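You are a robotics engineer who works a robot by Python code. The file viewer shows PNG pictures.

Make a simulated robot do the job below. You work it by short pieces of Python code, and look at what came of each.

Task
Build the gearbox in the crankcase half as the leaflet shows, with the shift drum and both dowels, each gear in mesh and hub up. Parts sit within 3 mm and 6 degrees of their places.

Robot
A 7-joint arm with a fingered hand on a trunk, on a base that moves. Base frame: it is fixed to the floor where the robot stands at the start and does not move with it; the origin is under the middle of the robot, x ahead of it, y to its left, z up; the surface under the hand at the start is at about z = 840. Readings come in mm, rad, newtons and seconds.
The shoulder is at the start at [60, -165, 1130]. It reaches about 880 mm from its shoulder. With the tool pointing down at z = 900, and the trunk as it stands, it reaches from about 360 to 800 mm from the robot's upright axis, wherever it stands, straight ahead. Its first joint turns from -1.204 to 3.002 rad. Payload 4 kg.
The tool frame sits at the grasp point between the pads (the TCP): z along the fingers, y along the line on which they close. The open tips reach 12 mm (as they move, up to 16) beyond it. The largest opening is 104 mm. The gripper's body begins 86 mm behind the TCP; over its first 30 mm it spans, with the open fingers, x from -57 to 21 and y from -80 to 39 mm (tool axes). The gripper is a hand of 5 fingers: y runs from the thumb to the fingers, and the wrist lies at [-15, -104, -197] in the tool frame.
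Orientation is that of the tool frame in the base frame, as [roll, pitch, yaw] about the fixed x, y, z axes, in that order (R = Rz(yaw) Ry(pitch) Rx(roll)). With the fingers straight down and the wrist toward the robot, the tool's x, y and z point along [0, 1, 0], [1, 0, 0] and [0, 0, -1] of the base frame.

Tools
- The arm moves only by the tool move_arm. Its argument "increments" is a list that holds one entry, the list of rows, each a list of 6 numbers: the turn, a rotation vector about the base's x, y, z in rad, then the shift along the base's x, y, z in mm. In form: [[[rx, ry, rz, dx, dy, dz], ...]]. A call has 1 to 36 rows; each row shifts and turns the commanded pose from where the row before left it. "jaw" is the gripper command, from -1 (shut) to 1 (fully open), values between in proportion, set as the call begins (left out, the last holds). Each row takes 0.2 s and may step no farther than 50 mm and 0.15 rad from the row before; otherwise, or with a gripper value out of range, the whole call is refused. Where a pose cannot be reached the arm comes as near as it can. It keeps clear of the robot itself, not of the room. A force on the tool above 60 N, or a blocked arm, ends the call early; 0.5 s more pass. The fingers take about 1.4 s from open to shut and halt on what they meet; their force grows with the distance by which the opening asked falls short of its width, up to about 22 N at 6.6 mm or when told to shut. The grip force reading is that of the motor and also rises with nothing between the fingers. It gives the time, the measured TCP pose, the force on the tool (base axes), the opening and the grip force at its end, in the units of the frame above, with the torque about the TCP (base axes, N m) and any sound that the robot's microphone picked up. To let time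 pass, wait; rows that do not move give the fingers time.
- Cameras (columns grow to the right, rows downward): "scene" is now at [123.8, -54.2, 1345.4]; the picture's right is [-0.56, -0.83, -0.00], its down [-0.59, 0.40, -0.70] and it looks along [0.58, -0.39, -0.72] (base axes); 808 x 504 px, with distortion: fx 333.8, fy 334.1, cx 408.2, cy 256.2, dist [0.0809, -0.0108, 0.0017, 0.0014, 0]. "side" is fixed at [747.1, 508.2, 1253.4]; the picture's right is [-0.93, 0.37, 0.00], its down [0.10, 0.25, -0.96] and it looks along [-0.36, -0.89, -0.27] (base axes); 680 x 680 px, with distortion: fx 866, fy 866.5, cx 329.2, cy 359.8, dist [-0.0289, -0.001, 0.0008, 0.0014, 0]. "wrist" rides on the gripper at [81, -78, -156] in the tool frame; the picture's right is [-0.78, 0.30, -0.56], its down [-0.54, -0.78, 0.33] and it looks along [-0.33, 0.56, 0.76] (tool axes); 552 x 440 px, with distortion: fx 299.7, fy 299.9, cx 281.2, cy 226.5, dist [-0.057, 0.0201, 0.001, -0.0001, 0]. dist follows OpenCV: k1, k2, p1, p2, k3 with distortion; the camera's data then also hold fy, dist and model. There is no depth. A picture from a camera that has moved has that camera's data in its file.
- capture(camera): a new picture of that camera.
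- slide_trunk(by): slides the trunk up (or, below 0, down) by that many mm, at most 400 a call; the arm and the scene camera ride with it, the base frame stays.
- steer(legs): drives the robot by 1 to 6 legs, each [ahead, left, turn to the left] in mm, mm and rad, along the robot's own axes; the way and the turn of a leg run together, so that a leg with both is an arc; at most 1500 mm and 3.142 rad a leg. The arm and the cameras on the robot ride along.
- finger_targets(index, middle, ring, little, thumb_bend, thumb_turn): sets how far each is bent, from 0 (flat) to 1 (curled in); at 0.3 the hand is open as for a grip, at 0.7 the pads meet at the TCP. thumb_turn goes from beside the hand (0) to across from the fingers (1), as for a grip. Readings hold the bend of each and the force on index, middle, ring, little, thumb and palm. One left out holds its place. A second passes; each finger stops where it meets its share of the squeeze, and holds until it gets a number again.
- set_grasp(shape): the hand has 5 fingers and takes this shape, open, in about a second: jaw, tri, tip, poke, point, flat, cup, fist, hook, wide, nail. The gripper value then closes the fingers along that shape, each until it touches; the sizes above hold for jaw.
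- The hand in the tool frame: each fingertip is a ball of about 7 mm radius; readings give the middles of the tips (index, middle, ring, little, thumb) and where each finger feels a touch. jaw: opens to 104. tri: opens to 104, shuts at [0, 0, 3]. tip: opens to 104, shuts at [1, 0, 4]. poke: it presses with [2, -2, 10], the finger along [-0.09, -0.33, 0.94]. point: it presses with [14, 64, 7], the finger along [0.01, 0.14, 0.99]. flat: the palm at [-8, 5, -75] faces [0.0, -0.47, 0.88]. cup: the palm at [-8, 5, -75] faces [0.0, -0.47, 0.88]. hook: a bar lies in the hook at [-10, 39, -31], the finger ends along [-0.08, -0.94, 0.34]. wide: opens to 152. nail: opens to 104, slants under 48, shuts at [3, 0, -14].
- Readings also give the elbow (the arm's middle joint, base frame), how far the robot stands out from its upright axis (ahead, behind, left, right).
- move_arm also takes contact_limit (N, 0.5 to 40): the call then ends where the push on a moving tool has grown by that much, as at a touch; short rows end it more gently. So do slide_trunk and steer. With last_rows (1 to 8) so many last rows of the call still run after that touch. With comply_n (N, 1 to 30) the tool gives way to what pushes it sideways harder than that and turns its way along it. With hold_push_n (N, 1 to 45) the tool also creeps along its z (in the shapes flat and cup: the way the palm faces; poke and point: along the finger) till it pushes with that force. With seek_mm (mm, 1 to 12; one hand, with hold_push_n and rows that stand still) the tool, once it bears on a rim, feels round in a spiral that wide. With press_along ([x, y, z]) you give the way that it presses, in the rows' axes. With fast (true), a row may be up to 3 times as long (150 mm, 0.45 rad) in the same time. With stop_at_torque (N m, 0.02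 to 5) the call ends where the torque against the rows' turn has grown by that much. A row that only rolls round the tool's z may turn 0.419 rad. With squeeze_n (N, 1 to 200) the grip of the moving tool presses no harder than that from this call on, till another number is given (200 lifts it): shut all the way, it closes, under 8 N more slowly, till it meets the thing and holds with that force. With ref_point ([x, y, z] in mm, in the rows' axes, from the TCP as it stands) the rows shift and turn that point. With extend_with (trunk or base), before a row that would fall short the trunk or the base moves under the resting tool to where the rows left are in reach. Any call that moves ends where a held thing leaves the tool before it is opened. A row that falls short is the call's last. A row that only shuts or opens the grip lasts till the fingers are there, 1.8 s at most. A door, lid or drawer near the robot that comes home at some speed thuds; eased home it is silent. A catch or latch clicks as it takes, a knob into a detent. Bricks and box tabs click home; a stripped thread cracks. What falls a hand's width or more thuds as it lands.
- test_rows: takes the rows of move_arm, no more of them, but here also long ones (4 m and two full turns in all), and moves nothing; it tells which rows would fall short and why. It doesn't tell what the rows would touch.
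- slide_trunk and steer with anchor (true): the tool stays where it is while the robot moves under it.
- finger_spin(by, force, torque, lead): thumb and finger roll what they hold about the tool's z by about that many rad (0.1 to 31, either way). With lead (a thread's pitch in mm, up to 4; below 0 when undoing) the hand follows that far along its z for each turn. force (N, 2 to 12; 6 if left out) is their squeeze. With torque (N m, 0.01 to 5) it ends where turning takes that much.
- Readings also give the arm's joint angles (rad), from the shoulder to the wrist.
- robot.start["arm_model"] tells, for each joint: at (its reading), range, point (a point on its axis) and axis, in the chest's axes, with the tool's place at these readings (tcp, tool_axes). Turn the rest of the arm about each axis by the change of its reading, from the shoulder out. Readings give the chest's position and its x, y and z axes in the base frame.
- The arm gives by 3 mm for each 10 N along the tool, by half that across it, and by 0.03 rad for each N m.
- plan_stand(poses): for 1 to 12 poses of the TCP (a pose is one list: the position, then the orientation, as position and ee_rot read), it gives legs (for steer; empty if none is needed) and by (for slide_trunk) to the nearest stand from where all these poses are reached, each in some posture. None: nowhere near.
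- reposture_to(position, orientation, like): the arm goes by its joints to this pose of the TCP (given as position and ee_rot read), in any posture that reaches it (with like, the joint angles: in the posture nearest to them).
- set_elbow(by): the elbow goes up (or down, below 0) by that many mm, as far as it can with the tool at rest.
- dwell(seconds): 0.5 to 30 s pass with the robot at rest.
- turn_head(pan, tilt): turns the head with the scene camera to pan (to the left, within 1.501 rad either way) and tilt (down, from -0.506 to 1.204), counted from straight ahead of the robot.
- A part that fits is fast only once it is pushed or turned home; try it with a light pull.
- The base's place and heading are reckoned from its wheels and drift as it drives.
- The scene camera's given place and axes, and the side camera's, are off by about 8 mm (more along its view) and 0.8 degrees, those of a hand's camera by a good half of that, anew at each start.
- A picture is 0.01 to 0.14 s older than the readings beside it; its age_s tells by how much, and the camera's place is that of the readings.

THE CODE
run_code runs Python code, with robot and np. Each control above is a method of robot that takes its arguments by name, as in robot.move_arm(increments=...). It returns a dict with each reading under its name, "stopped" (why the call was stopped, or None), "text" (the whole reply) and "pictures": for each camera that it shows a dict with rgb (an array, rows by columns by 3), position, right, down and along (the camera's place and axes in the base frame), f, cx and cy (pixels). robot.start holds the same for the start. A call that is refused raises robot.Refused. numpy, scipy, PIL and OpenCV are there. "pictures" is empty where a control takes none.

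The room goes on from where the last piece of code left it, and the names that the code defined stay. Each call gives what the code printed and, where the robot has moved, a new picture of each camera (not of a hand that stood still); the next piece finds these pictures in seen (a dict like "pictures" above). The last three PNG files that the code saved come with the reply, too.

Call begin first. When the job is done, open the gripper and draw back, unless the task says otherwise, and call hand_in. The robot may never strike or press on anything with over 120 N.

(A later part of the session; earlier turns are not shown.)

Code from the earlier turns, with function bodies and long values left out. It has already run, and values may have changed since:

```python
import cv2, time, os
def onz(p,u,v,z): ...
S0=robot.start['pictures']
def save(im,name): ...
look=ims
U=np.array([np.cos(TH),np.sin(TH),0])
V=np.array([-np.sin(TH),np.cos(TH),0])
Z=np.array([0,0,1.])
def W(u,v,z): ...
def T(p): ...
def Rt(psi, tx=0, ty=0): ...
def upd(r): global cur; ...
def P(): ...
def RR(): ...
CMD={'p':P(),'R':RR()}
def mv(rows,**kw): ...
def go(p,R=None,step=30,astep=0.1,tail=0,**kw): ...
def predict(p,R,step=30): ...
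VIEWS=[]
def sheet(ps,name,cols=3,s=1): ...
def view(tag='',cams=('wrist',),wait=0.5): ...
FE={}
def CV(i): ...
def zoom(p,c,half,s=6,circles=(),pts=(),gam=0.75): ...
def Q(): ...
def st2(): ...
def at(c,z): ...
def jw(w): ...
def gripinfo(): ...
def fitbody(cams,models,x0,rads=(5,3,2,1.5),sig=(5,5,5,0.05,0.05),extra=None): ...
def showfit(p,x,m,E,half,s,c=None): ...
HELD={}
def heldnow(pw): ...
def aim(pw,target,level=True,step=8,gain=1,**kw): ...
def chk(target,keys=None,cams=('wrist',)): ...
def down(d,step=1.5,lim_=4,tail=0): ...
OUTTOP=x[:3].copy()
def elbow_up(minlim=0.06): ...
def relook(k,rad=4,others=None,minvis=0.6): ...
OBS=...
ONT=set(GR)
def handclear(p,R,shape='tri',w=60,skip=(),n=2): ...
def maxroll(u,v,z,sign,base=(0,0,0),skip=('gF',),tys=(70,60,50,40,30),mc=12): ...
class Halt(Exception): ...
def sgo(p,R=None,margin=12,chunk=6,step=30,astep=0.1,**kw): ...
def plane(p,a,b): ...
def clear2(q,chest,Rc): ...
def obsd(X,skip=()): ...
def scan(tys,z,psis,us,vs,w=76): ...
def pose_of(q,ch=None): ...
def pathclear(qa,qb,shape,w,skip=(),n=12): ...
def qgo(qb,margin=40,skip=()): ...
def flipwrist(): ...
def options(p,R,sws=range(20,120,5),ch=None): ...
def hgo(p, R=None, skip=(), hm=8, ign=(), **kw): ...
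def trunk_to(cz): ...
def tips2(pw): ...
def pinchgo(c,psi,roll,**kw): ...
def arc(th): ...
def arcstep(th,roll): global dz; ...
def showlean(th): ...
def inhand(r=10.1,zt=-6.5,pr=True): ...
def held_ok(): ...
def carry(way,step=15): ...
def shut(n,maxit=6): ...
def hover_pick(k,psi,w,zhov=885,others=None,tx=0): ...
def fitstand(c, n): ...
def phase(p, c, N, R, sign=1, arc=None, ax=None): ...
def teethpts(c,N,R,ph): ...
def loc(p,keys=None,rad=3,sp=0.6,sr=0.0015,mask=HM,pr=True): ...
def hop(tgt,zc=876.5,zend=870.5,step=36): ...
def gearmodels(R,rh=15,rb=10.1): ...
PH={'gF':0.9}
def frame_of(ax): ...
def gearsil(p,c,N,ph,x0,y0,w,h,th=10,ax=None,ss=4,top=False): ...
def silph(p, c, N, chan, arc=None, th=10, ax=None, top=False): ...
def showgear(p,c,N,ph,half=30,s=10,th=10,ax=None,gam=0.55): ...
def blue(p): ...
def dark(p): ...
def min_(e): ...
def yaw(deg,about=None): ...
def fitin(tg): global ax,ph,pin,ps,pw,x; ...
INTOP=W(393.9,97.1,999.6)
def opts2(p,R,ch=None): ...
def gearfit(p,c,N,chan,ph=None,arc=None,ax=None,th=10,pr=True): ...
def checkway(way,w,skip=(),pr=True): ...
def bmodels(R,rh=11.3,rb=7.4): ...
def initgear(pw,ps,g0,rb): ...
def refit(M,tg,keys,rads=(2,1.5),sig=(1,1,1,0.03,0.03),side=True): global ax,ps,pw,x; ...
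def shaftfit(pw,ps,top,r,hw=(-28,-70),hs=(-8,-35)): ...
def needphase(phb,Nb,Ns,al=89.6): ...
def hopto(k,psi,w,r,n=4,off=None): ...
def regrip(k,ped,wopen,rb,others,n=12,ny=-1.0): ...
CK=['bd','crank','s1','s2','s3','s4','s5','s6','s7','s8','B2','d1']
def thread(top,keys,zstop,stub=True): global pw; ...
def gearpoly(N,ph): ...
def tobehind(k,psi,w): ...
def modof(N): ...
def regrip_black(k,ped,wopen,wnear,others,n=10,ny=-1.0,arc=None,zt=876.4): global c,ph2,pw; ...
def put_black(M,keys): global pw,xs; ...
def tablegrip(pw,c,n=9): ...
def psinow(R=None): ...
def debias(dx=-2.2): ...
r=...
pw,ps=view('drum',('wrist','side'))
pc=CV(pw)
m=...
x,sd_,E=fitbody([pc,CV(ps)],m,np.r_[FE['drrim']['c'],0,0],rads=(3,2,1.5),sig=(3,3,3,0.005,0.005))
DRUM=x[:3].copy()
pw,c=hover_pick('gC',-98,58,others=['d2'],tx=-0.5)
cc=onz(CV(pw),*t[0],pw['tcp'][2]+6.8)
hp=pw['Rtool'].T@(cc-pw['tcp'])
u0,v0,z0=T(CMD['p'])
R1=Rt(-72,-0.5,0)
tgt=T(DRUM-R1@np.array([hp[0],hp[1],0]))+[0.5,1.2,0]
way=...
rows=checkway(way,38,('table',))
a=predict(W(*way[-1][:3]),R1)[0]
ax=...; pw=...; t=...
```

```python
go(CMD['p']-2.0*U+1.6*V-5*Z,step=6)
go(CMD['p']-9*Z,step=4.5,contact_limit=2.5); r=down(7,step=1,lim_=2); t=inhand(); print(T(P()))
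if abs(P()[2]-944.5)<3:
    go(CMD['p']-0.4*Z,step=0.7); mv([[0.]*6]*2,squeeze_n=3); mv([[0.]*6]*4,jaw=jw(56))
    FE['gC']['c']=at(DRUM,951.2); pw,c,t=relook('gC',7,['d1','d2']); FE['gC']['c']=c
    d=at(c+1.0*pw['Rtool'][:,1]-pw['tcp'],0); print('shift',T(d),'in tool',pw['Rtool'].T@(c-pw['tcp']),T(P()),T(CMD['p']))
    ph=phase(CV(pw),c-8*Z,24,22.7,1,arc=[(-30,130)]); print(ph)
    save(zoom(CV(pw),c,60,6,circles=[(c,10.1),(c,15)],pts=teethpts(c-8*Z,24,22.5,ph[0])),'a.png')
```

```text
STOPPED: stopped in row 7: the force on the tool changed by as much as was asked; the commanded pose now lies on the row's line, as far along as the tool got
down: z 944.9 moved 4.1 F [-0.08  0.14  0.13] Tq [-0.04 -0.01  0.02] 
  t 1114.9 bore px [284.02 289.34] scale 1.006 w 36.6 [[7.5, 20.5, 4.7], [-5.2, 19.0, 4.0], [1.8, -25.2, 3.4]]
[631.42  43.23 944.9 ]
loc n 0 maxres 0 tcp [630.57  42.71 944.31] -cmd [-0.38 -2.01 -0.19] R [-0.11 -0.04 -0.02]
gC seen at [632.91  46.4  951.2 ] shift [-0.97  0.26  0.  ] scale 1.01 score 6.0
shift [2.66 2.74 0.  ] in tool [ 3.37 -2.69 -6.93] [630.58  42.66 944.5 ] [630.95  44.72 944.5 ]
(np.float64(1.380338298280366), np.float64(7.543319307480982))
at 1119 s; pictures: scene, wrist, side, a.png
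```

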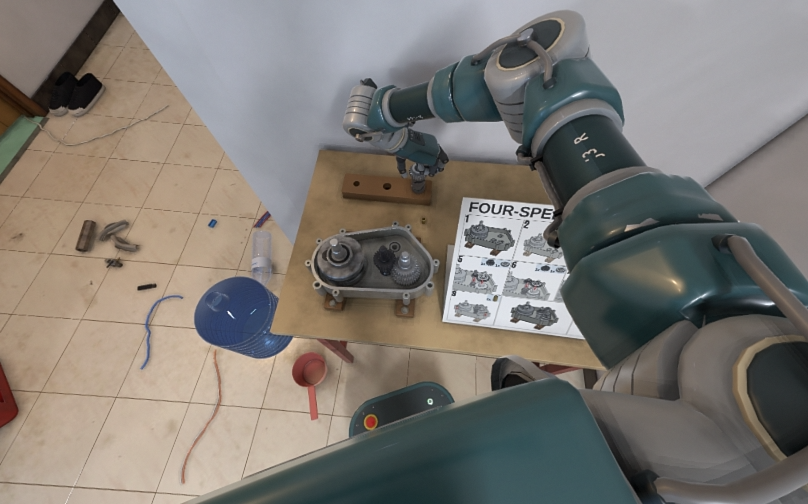

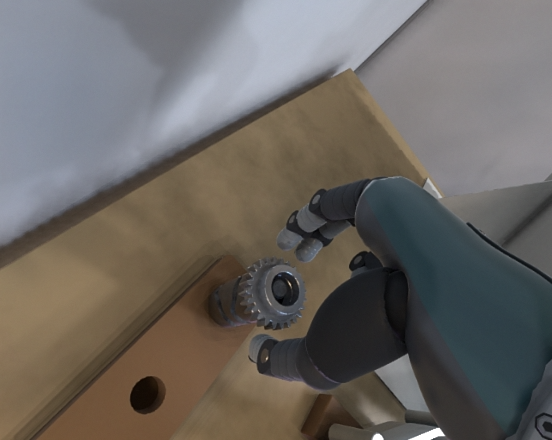

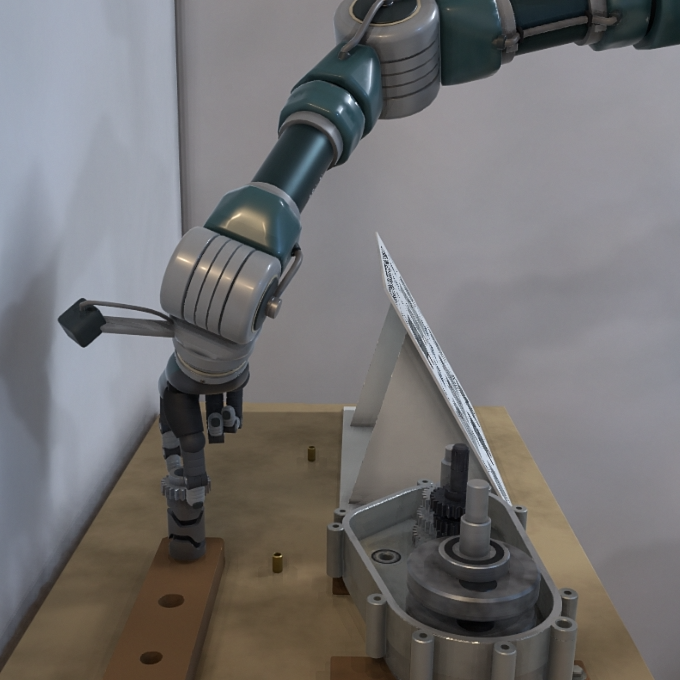

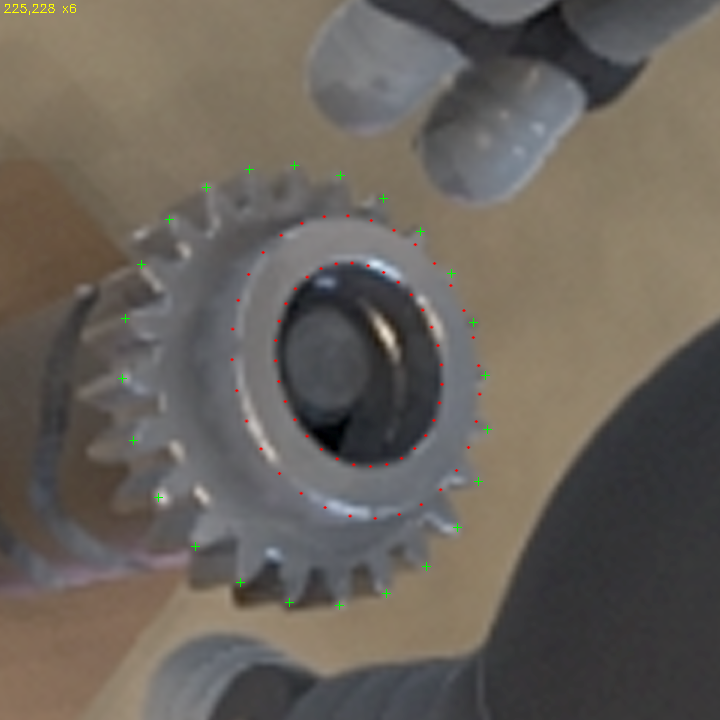

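```python
go(CMD['p']+d-3.5*Z,step=2)
mv([[0.]*6]*2,jaw=jw(47)); shut(12); t=inhand(zt=-10)
go(CMD['p']+4*Z,step=2); t=inhand(zt=-10); upd(robot.dwell(seconds=2)); t=inhand(zt=-10); gripinfo(); held_ok()
go(CMD['p']+22*Z,step=4,contact_limit=4); t=inhand(zt=-10)
pw=view('gC',wait=0); loc(pw,['d1','d2']); c=onz(CV(pw),*t[0],pw['tcp'][2]+10); hp=pw['Rtool'].T@(c-pw['tcp']); print('in tool',hp)
for a in [(-20,60),(20,100),(170,240)]: print(a,phase(CV(pw),c-8*Z,24,22.7,1,arc=[a]))
ph=phase(CV(pw),c-8*Z,24,22.7,1,arc=[(-20,90)]); print(ph, psinow(pw['Rtool']))
save(showgear(CV(pw),c-8*Z,24,ph[0],50,7,gam=0.8),'b.png')
cand=[psinow(pw['Rtool'])+9.6-ph[0]+k*15 for k in range(0,10)]; psiC=min(cand,key=lambda a:abs(a+17)); print(np.round(cand,1),psiC)
try: carry([(600,50,1000,-60),(520,56,1025,-40),(470,54,1025,psiC),(395,54.2,1012,psiC)],step=20)
except Halt as e: print('HALT',e)
st2(); gripinfo()
HELD['p']=np.array([hp[0],hp[1],8.0]); HELD['a']=np.array([0,0,-1.]); M=gearmodels(22.7)
refit(M,OUTTOP,CK,rads=(4,3,2,1.5),sig=(3,3,3,0.1,0.1))
cA=x[:3]-8*ax
for a in [(30,130),(20,80),(90,150)]: print(a,phase(CV(pw),cA,24,22.7,1,arc=[a],ax=ax))
sheet([showgear(CV(pw),cA,24,9.6,50,8,ax=ax,gam=0.8),showgear(CV(ps),cA,24,9.6,33,12,ax=ax,gam=0.8)],'c.png',2)
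```

```text
w 37.4 gf 11.8 ff [5.6, 6.4, 0.1, 0.0, 11.8, 0.1] tips [[8.9, 25.4, 3.8], [-8.8, 25.6, 3.0], [-0.2, -27.9, 2.6]] touch [[6.0, 22.0, 4.1], [-8.3, 20.9, 3.4], None, None, [-0.2, -23.0, 3.6]] F [0.07 0.26 0.22]
  t 1122.6 bore px [294.29 287.85] scale 0.999 w 37.4 [[6.0, 22.0, 4.1], [-8.3, 20.9, 3.4], [-0.2, -23.0, 3.6]]
  t 1123.4 bore px [294.48 288.04] scale 0.99 w 38.1 [[6.4, 21.4, 3.7], [-8.2, 20.6, 3.3], [-0.4, -22.5, 3.4]]
  t 1125.4 bore px [294.94 288.33] scale 0.989 w 38.1 [[7.7, 20.6, 4.4], [-8.1, 21.3, 3.7], [-0.5, -23.3, 3.1]]
w 38.1 gf 12.2 ff [5.4, 6.3, 0.0, 0.1, 11.3, 0.0] tips [[8.9, 25.4, 3.8], [-8.8, 25.6, 3.0], [-0.2, -27.9, 2.6]] touch [[7.7, 20.6, 4.4], [-8.1, 21.3, 3.7], None, None, [-0.5, -23.3, 3.1]] F [ 0.12 -0.   -0.83]
  t 1127.0 bore px [294.28 288.78] scale 0.998 w 37.1 [[6.4, 21.3, 4.3], [-7.0, 21.1, 3.8], [-0.8, -23.2, 2.6]]
loc n 0 maxres 0 tcp [633.72  45.4  967.8 ] -cmd [ 0.11 -2.06  0.8 ] R [-0.15 -0.05 -0.03]
in tool [ -0.92  -1.27 -10.02]
(-20, 60) (np.float64(1.424374303161412), np.float64(6.908628550697183))
(20, 100) (np.float64(0.7297477367025945), np.float64(5.659439923382267))
(170, 240) (np.float64(12.086785513645113), np.float64(1.4992444695046983))
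(np.float64(1.2953085230140113), np.float64(6.448867644283403)) -71.87883968038534
[-63.6 -48.6 -33.6 -18.6  -3.6  11.4  26.4  41.4  56.4  71.4] -18.574148203399353
uvz [ 395.61   54.11 1011.9 ] sw 71 q [ 1.51  0.49 -2.23  2.24 -2.4   1.66 -0.46] lim 0.27 (31, 'palm') fore (156, 260) cz 1398.4 F [-0.8  0.1 -1.9] None
w 36.1 gf 11.9 ff [5.4, 6.6, 0.0, 0.0, 11.2, 0.0] tips [[9.0, 25.6, 3.2], [-7.1, 25.9, 3.9], [-0.5, -28.0, 2.7]] touch [[7.1, 20.7, 3.6], [-7.0, 20.9, 4.6], None, None, [0.3, -22.2, 2.7]] F [-0.8  0.1 -1.9]
loc n 6 maxres 0.21 tcp [ 395.65   52.96 1012.32] -cmd [ 0.65 -1.24  0.32] R [ 0.3   0.09 -0.18]
held in tool [ 0.15 -1.38  7.42] [-0.8  -0.33]
bottom-target [ 0.87 -0.87 22.22] tilt [-0.48 -0.95] F [-0.16 -0.04 -0.29] gf 11.7
(30, 130) (np.float64(9.315751949162955), np.float64(8.23672895692962))
(20, 80) (np.float64(10.140053002865333), np.float64(9.59545736341072))
(90, 150) (np.float64(7.821836441082603), np.float64(6.546743454576506))
at 1133 s; pictures: scene, wrist, side, b.png, a.png, c.png
```

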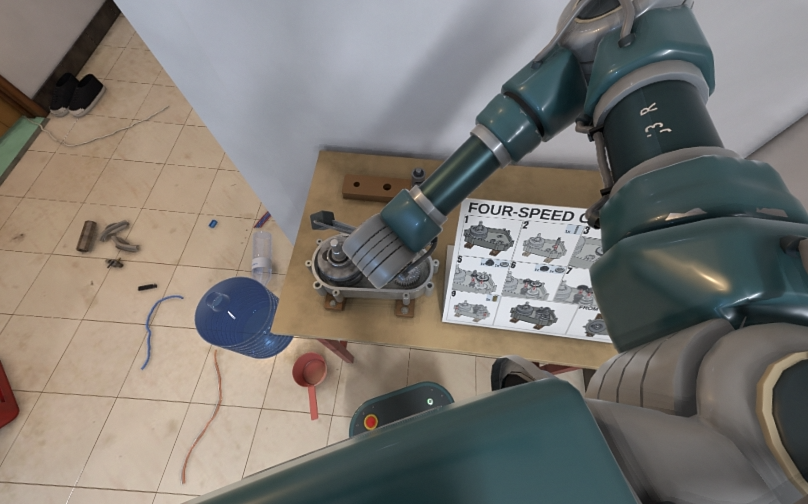

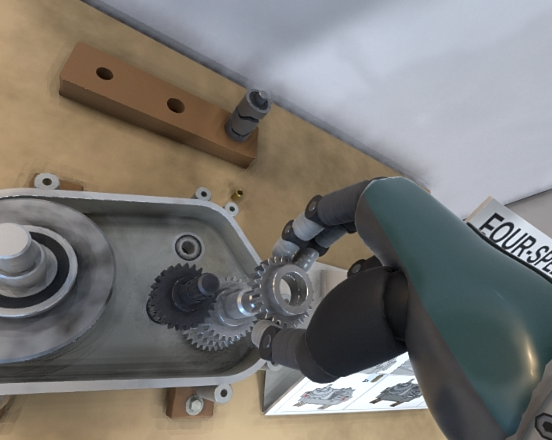

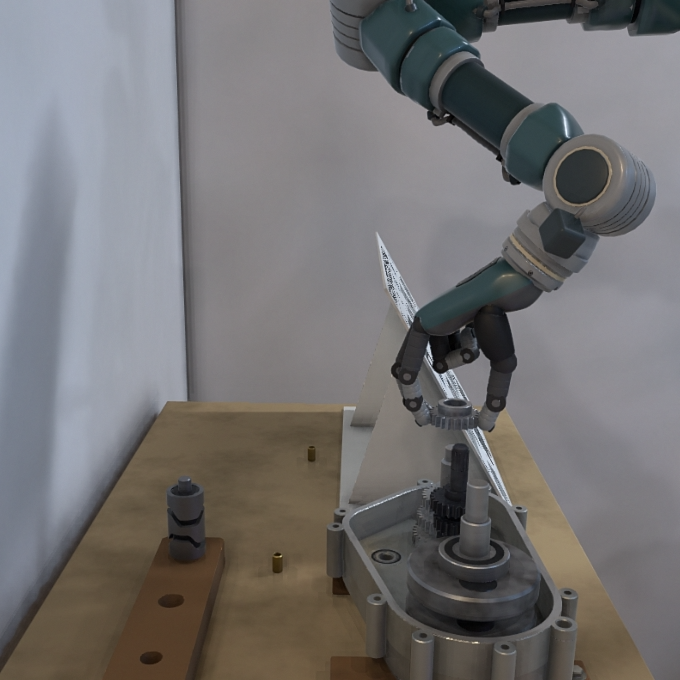

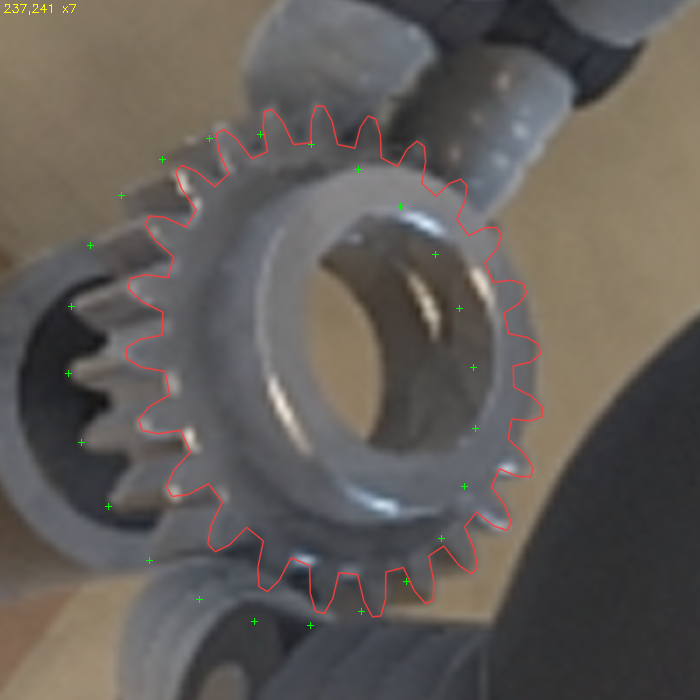

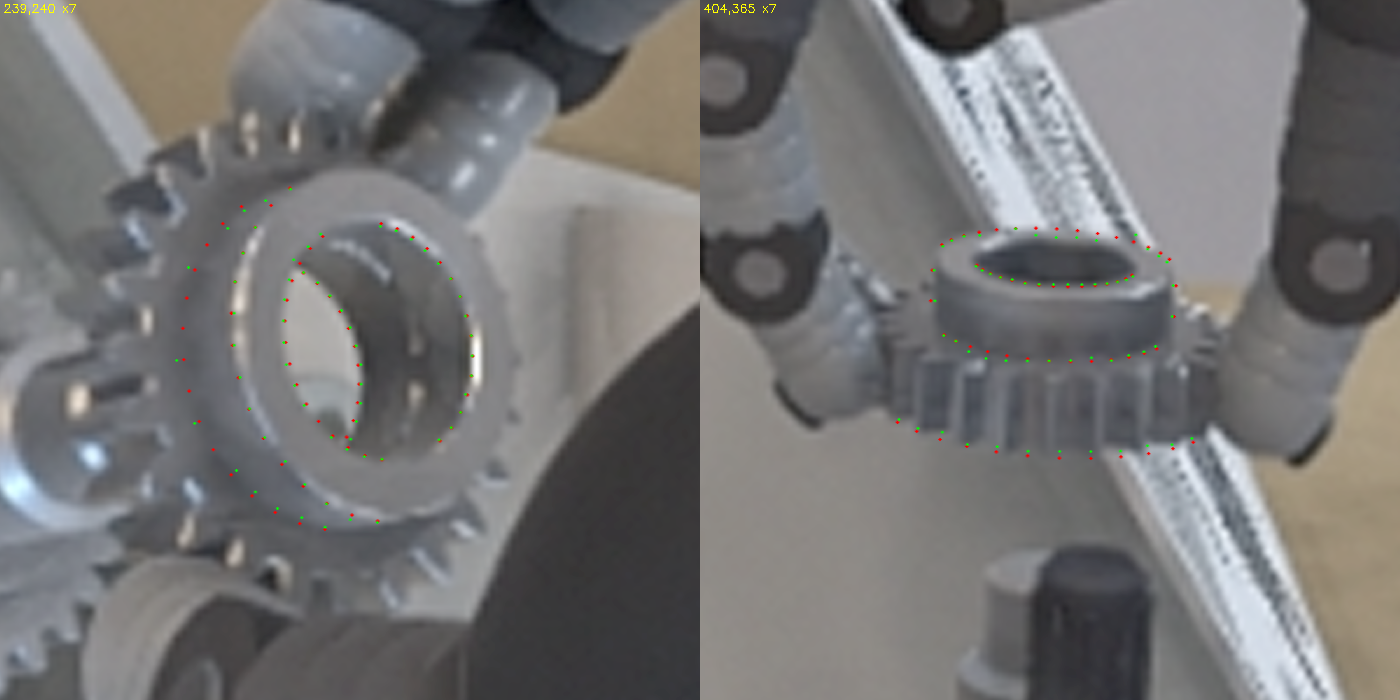

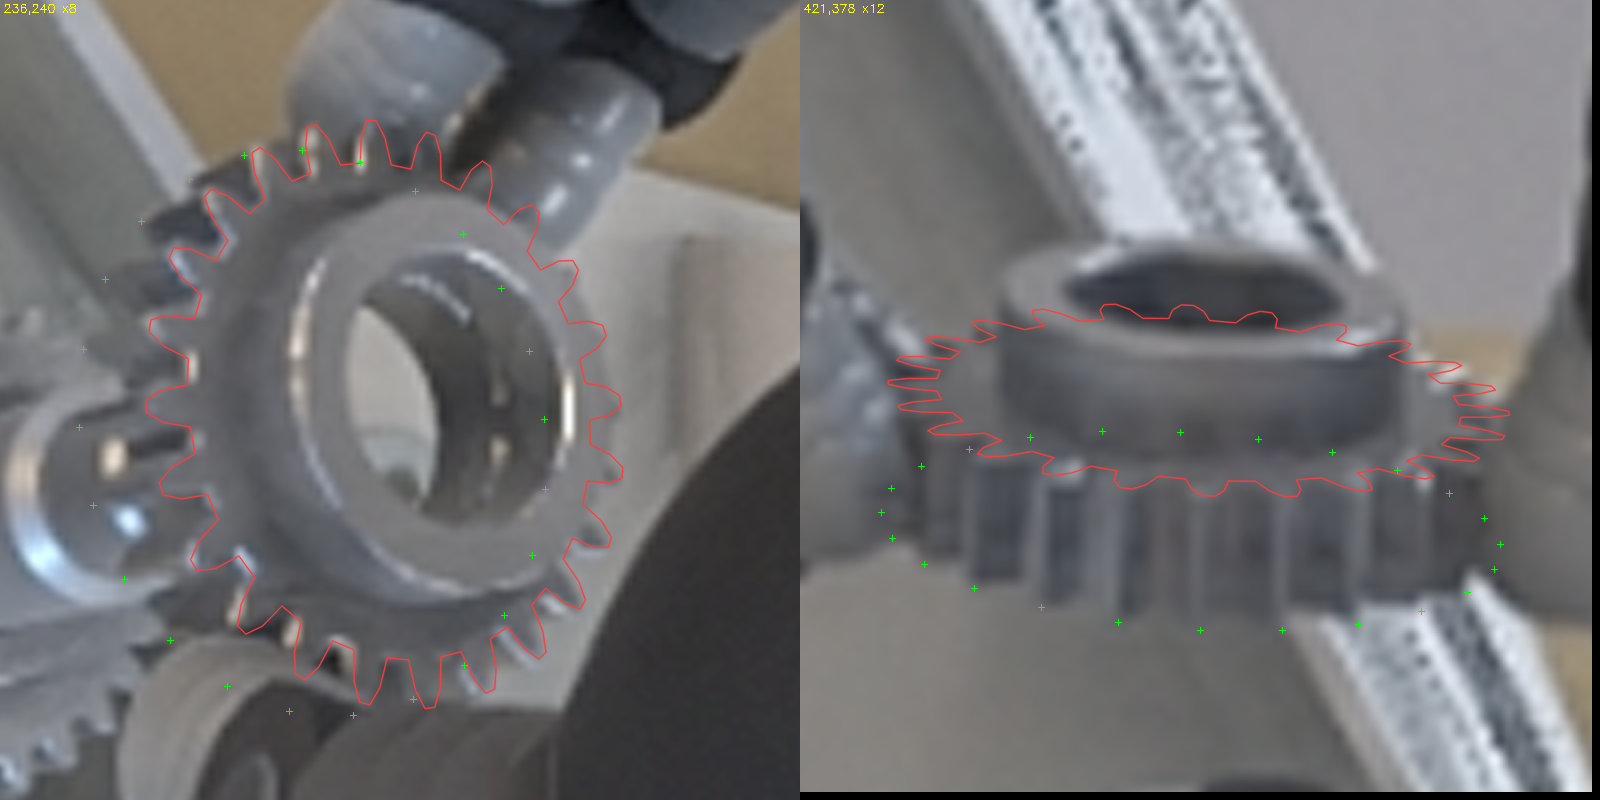

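```python
yaw(0.4); pw=chk(OUTTOP,CK); top=OUTTOP
aim(pw,top+4*Z,step=5); pw=chk(top+4*Z,CK)
aim(pw,top-7*Z,step=3,contact_limit=3); pw=chk(top-7*Z,CK)
aim(pw,top-9*Z,step=2,contact_limit=3); pw=chk(top-9*Z,CK)
r=down(14,step=2,lim_=3); pw=chk(at(top,945),CK)
if not r['stopped']:
    r=down(18,step=1.0,lim_=3); pw=chk(at(OUTTOP,945),CK); gripinfo()
```

```text
loc n 6 maxres 0.15 tcp [ 395.98   53.37 1011.82] -cmd [ 0.98 -0.83 -0.18] R [ 0.3   0.12 -0.08]
   held-target [ 1.19 -0.47 21.73] tilt [-0.44 -0.95] F [ 0.16 -0.41 -1.33]
loc n 6 maxres 0.28 tcp [395.24  53.79 994.99] -cmd [ 1.38 -1.    0.72] R [ 0.25 -0.23 -0.07]
   held-target [ 0.44 -0.18  0.89] tilt [-0.35  0.05] F [ 0.21  0.16 -0.99]
loc n 6 maxres 0.22 tcp [394.6   53.16 982.71] -cmd [ 1.13 -1.81  0.34] R [ 0.23  0.02 -0.08]
   held-target [-0.28 -0.8  -0.38] tilt [0.25 0.02] F [-0.02  0.04 -0.88]
loc n 6 maxres 0.12 tcp [395.    53.45 981.  ] -cmd [ 1.28 -2.32  0.25] R [ 0.4  -0.15 -0.03]
   held-target [ 0.17 -0.49 -0.09] tilt [-0.16 -0.17] F [ 0.13 -0.15 -1.16]
down: z 967.0 moved 13.8 F [-0.01 -0.27 -0.7 ] Tq [-0.01  0.01  0.  ] 
loc n 6 maxres 0.11 tcp [394.8   54.44 966.92] -cmd [ 1.09 -1.32  0.17] R [ 0.27 -0.09 -0.06]
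   held-target [-0.03  0.49 14.51] tilt [-0.1  -0.04] F [-0.47 -0.3  -0.53]
STOPPED: stopped in row 18: the force on the tool changed by as much as was asked; the commanded pose now lies on the row's line, as far along as the tool got
down: z 951.6 moved 15.2 F [-0.49  0.12  0.26] Tq [-0.03 -0.03  0.01] 
loc n 6 maxres 0.33 tcp [394.56  53.87 952.08] -cmd [ 0.84 -1.9   0.38] R [-0.   -0.01 -0.1 ]
   held-target [-0.27 -0.08 -0.34] tilt [-0.18 -0.12] F [0.21 0.25 0.83]
w 35.1 gf 11.5 ff [7.7, 6.3, 0.0, 0.0, 10.9, 0.0] tips [[9.2, 24.2, 4.2], [-10.6, 23.8, 3.3], [-0.9, -25.9, 3.2]] touch [[8.2, 21.0, 4.1], [-7.1, 22.0, 3.2], None, None, [-1.3, -22.1, 2.6]] F [0.21 0.25 0.83]
at 1146 s; pictures: scene, wrist, side
```

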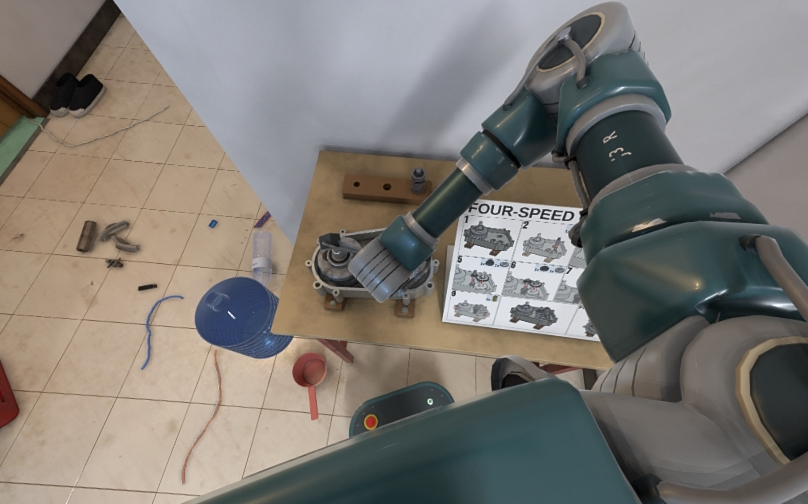

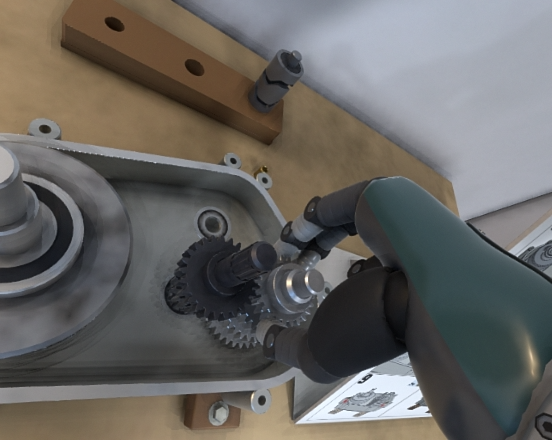

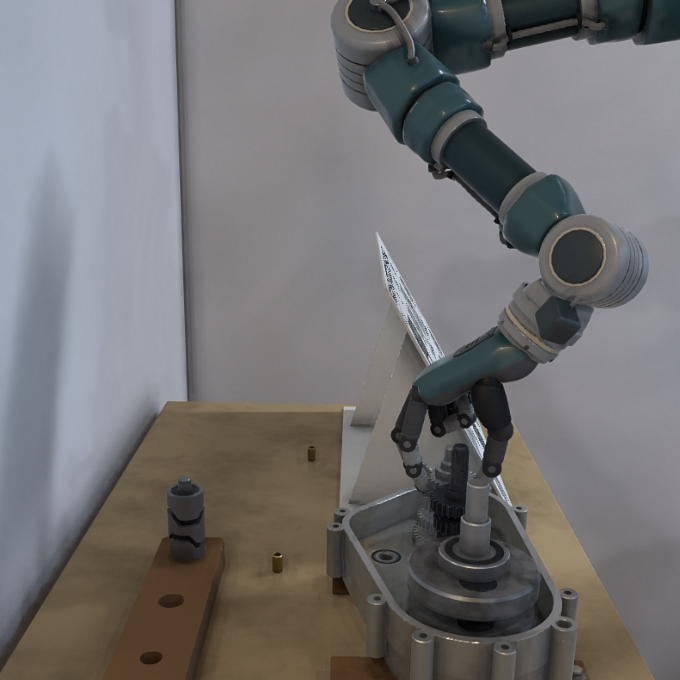

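```python
mv([[0.]*6]*4,jaw=jw(53)); gripinfo()
go(CMD['p']+22*Z,step=3,contact_limit=3); go(at(CMD['p'],1035),step=10)
OBS['gCo']=((393.7,54.2),22.7,955.2); OBS['gCh']=((393.7,54.2),15,963.2)
hgo(W(450,90,1045),Rt(-95))
pw,ps=view('gCseat',('wrist','side')); loc(pw,CK)
g=W(393.7,54.3,963); g2=W(394,97.1,963)
sheet([zoom(CV(pw),(g+g2)/2-20*Z,60,7,circles=[(g,15),(g2,11.3),(g-8*Z,22.5)],gam=0.6),zoom(CV(ps),g,60,7,circles=[(g,15),(g-8*Z,22.5),(g2,11.3)],gam=0.6)],'b.png',2)
print(sorted(os.listdir('.'))[:80])
```

```text
w 52.9 gf 0.0 ff [0.0, 0.1, 0.0, 0.0, 0.0, 0.0] tips [[9.0, 34.2, 2.9], [-8.8, 33.3, 3.9], [0.1, -34.7, 3.0]] touch None F [ 0.09 -0.18  0.18]
loc n 5 maxres 0.09 tcp [ 450.4    89.08 1045.95] -cmd [ 0.4  -0.92  0.95] R [-0.15  0.4  -0.01]
['.link', '.mark', '.new', '.shown', 'a.png', 'b.png', 'c.png', 'now.json', 'pics', 'printed.txt']
at 1155 s; pictures: scene, wrist, side, b.png
```

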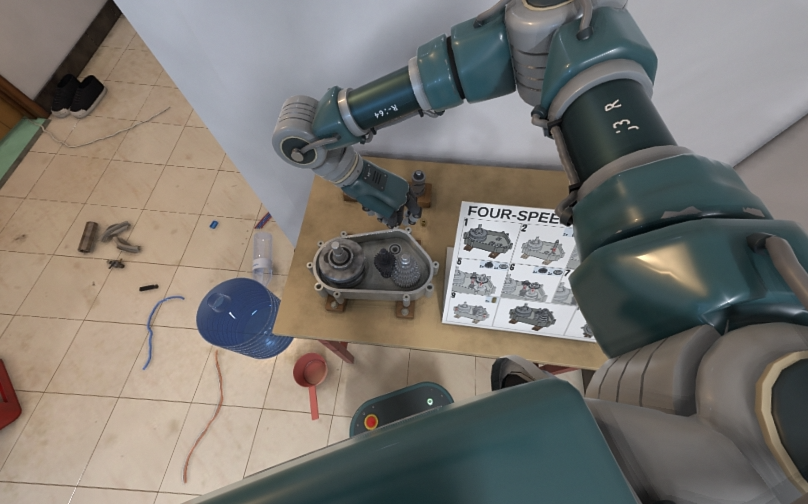

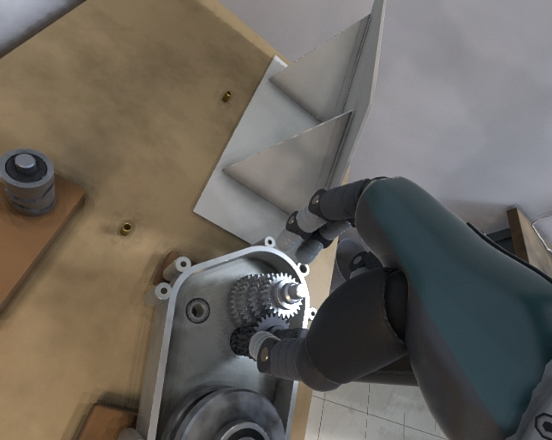

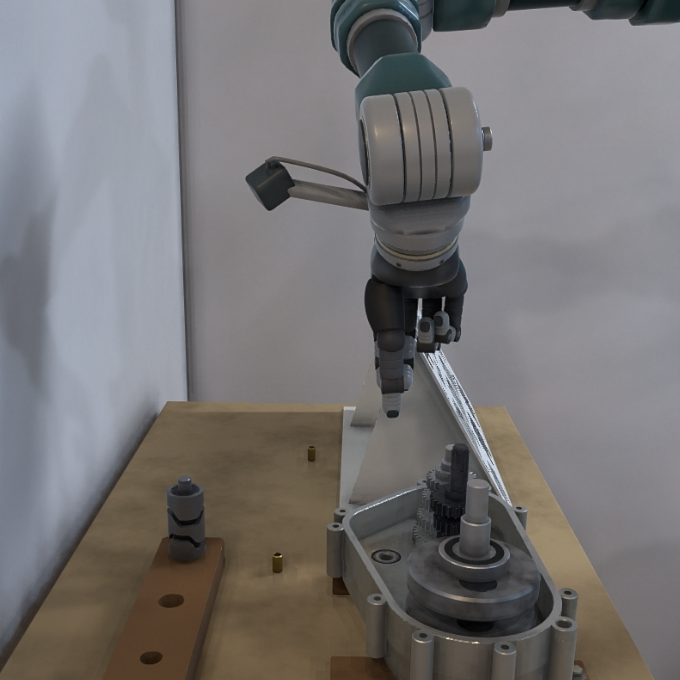

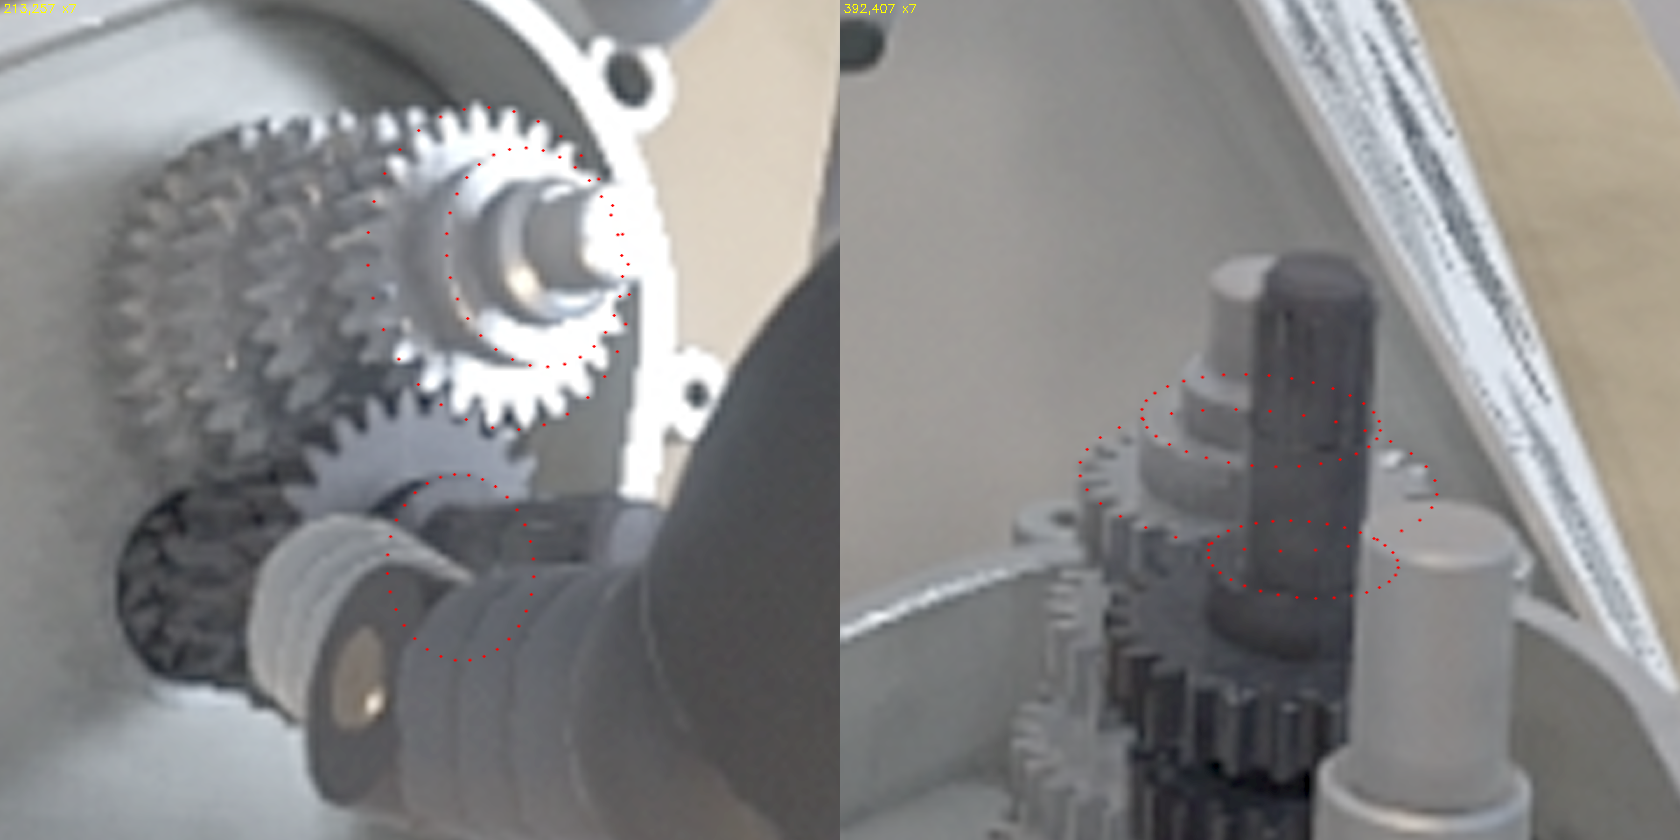

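```python
print([(i,p['tag'],p['cam']) for i,p in enumerate(VIEWS[:40])])
print(type(S0), S0.keys() if isinstance(S0,dict) else None)
for nm in ('look','sc','snap','V0','allv'):
    o=globals()[nm]; print(nm,type(o),(len(o) if hasattr(o,'__len__') else ''))
im=robot.start['pictures']['scene']['rgb']; save(im,'a.png')
```

```text
[(0, 'survey', 'wrist'), (1, 'survey', 'wrist'), (2, 'survey', 'wrist'), (3, 'survey', 'wrist'), (4, 'survey', 'wrist'), (5, 'survey', 'wrist'), (6, 'survey', 'wrist'), (7, 'survey', 'wrist'), (8, 'survey', 'wrist'), (9, 'survey', 'wrist'), (10, 'survey', 'wrist'), (11, 'survey', 'wrist'), (12, 'survey', 'wrist'), (13, 'survey', 'wrist'), (14, 'survey', 'wrist'), (15, 'gears', 'wrist'), (16, 'gears', 'wrist'), (17, 'gears', 'wrist'), (18, 'gears', 'wrist'), (19, 'gears', 'wrist'), (20, 'gears', 'wrist'), (21, 'pre', 'wrist'), (22, 'pre', 'wrist'), (23, 'pre', 'side'), (24, 'pre', 'wrist'), (25, 'pre', 'side'), (26, 'grip', 'wrist'), (27, 'grip', 'side'), (28, 'pre', 'wrist'), (29, 'grip', 'wrist'), (30, 'grip', 'side'), (31, 'held', 'wrist'), (32, 'held', 'side'), (33, 'held', 'wrist'), (34, 'held', 'side'), (35, 'chk', 'wrist'), (36, 'chk', 'wrist'), (37, 'chk', 'wrist'), (38, 'chk', 'wrist'), (39, 'chk', 'wrist')]
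<class 'dict'> dict_keys(['scene', 'wrist', 'side'])
look <class 'list'> 4
sc <class 'dict'> 12
snap <class 'function'> 
V0 <class 'dict'> 3
allv <class 'range'> 21
at 1155 s; pictures: a.png
```

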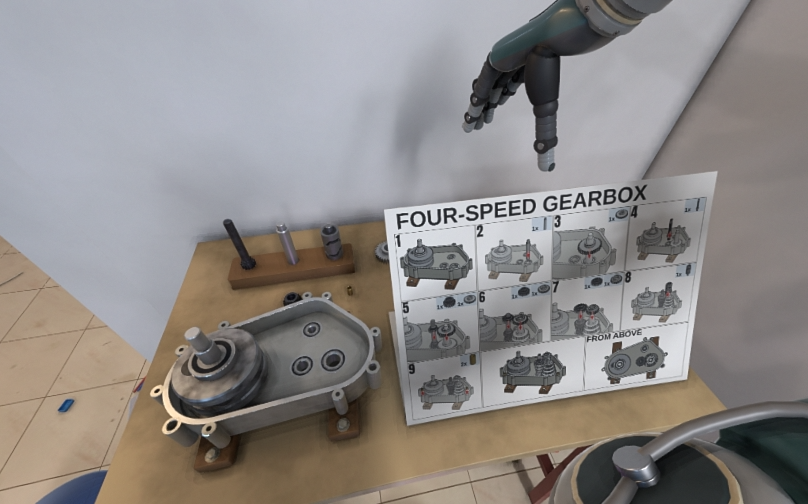

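```python
P0=robot.start['pictures']['scene']
def crop_(p,x0,y0,x1,y1,s):
    return cv2.resize(p['rgb'][y0:y1,x0:x1],None,fx=s,fy=s,interpolation=cv2.INTER_CUBIC)
sheet([crop_(P0,615,255,705,335,8),crop_(P0,400,345,490,425,8),crop_(P0,490,332,580,412,8),crop_(P0,590,320,680,400,8)],'a.png',2)
sheet([l['rgb'] if isinstance(l,dict) else l for l in look],'b.png',2)
```

```text
at 1155 s; pictures: a.png, b.png
```

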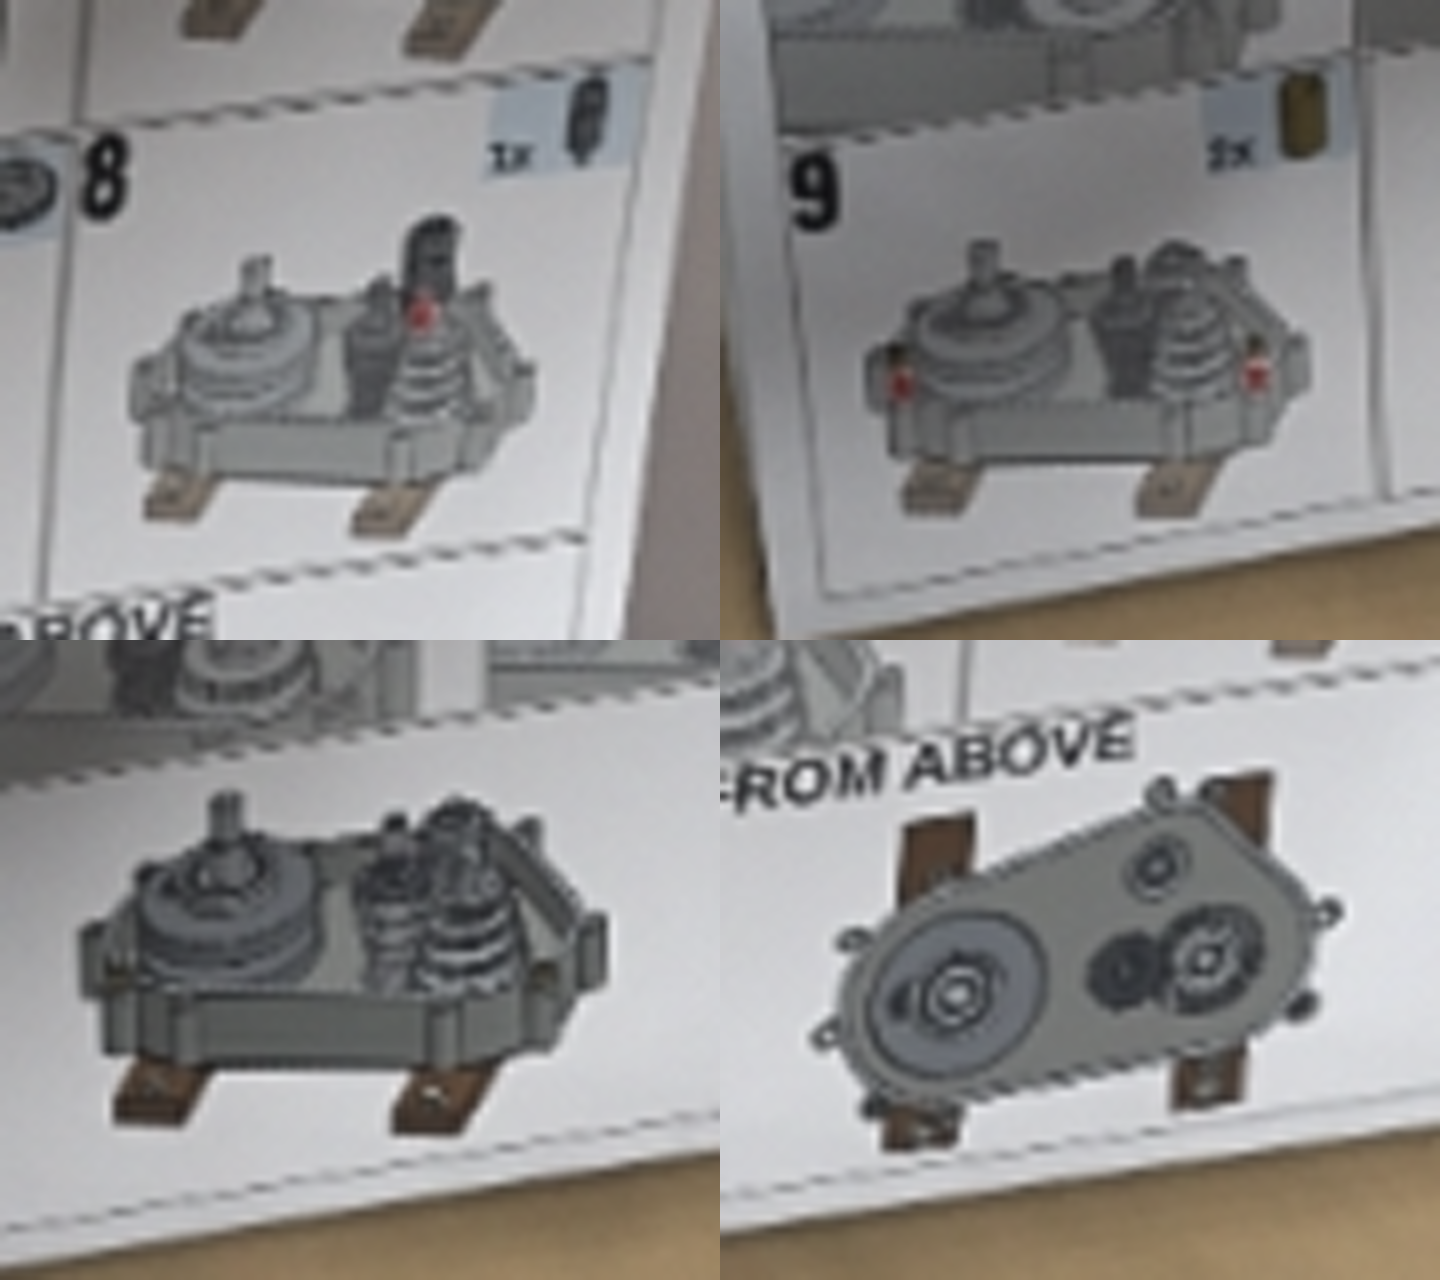

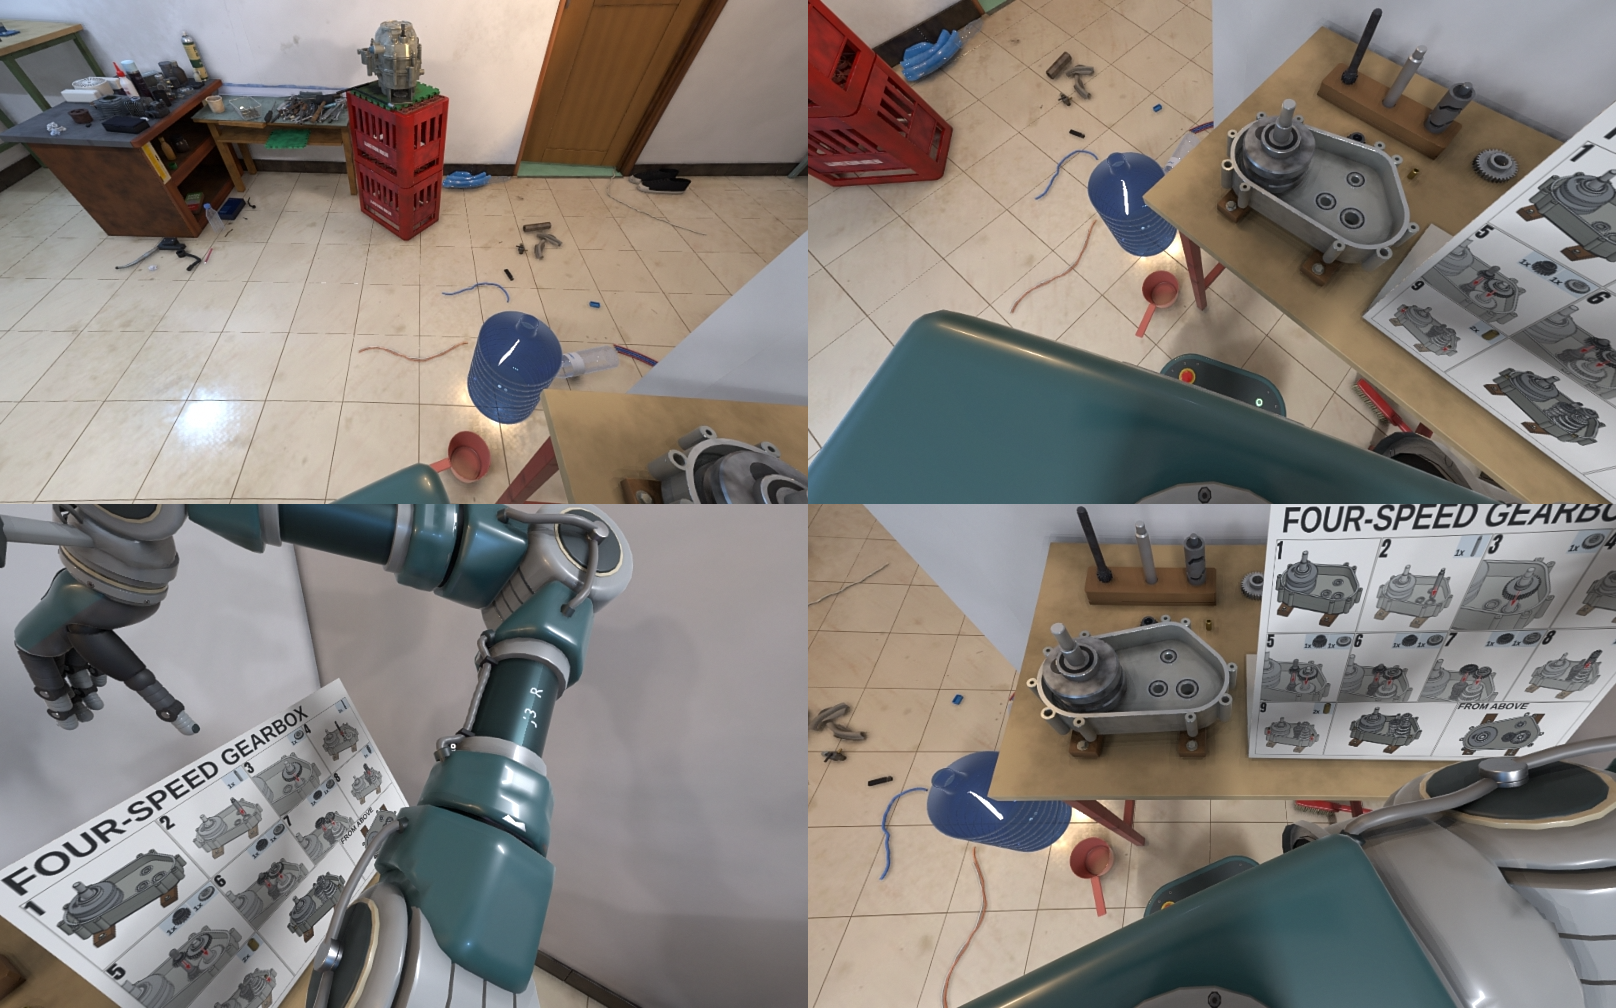

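```python
for psi in range(-180,61,15):
    p=W(451.9,84.7,947.5); q=W(633.9,46.1,927.5)
    print(psi,handclear(p,Rt(psi),'tri',44,(),3),opts2(p,Rt(psi)).get('p'),'| rack',handclear(q,Rt(psi),'tri',48,('drum',),1),opts2(q,Rt(psi)).get('p'))
```

```text
-180 [(-9, 'in', 10), (-8, 'gDo', 7), (-2, 'gDh', 9)] (0.64, 80, 68) | rack [(7, 'wall', 44)] None
-165 [(-6, 'gDo', 7), (-6, 'out', 3), (-3, 'gCo', 1)] (0.54, 70, 93) | rack [(3, 'wall', 46)] None
-150 [(-4, 'out', 10), (-2, 'gCo', 8), (0, 'gDo', 8)] (0.53, 70, 86) | rack [(-7, 'wall', 46)] None
-135 [(-4, 'in', 25), (-4, 'out', 10), (-3, 'gCo', 8)] (0.48, 70, 79) | rack [(-11, 'wall', 45)] None
-120 [(-3, 'in', 25), (1, 'gCo', 8), (6, 'gCh', 9)] (0.44, 70, 73) | rack [(-8, 'wall', 45)] None
-105 [(3, 'in', 26), (9, 'gCo', 8), (11, 'out', 22)] (0.41, 70, 67) | rack [(4, 'wall', 45)] None
-90 [(7, 'in', 27), (12, 'out', 25), (18, 'gCo', 7)] (0.4, 70, 63) | rack [(22, 'wall', 45)] None
-75 [(14, 'out', 25), (15, 'in', 27), (20, 'gDo', 14)] (0.4, 70, 61) | rack [(46, 'wall', 45)] (0.52, 70, 46)
-60 [(11, 'gDo', 14), (17, 'out', 27), (19, 'in', 19)] (0.4, 70, 61) | rack [(55, 'rack', 0)] (0.56, 70, 74)
-45 [(3, 'gDo', 14), (10, 'in', 19), (14, 'gDh', 15)] (0.38, 70, 63) | rack [(54, 'rack', 7)] (0.55, 70, 84)
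-30 [(-3, 'gDo', 14), (2, 'in', 19), (6, 'gDh', 15)] (0.38, 80, 67) | rack [(55, 'rack', 7)] (0.49, 70, 72)
-15 [(-7, 'gDo', 14), (-1, 'in', 18), (2, 'gDh', 15)] (0.34, 70, 68) | rack [(55, 'rack', 7)] (0.37, 70, 58)
0 [(-5, 'gDo', 14), (2, 'in', 18), (4, 'gDh', 15)] (0.18, 60, 63) | rack [(55, 'rack', 0)] (0.32, 60, 42)
15 [(0, 'gDo', 14), (2, 'gCo', 15), (7, 'gCh', 15)] (0.05, 60, 55) | rack [(55, 'rack', 0)] (0.24, 70, 34)
30 [(1, 'gCo', 14), (5, 'gCh', 15), (5, 'out', 17)] None | rack [(55, 'rack', 0)] (0.34, 90, 40)
45 [(3, 'gCo', 15), (9, 'gBo', 14), (9, 'gCh', 15)] (0.06, 110, 31) | rack [(54, 'rack', 0)] (0.54, 70, 55)
60 [(9, 'gCo', 15), (13, 'gBo', 14), (16, 'gCh', 15)] None | rack [(54, 'rack', 0)] (0.24, 110, 33)
at 1155 s; pictures: none, as the robot has not moved
```

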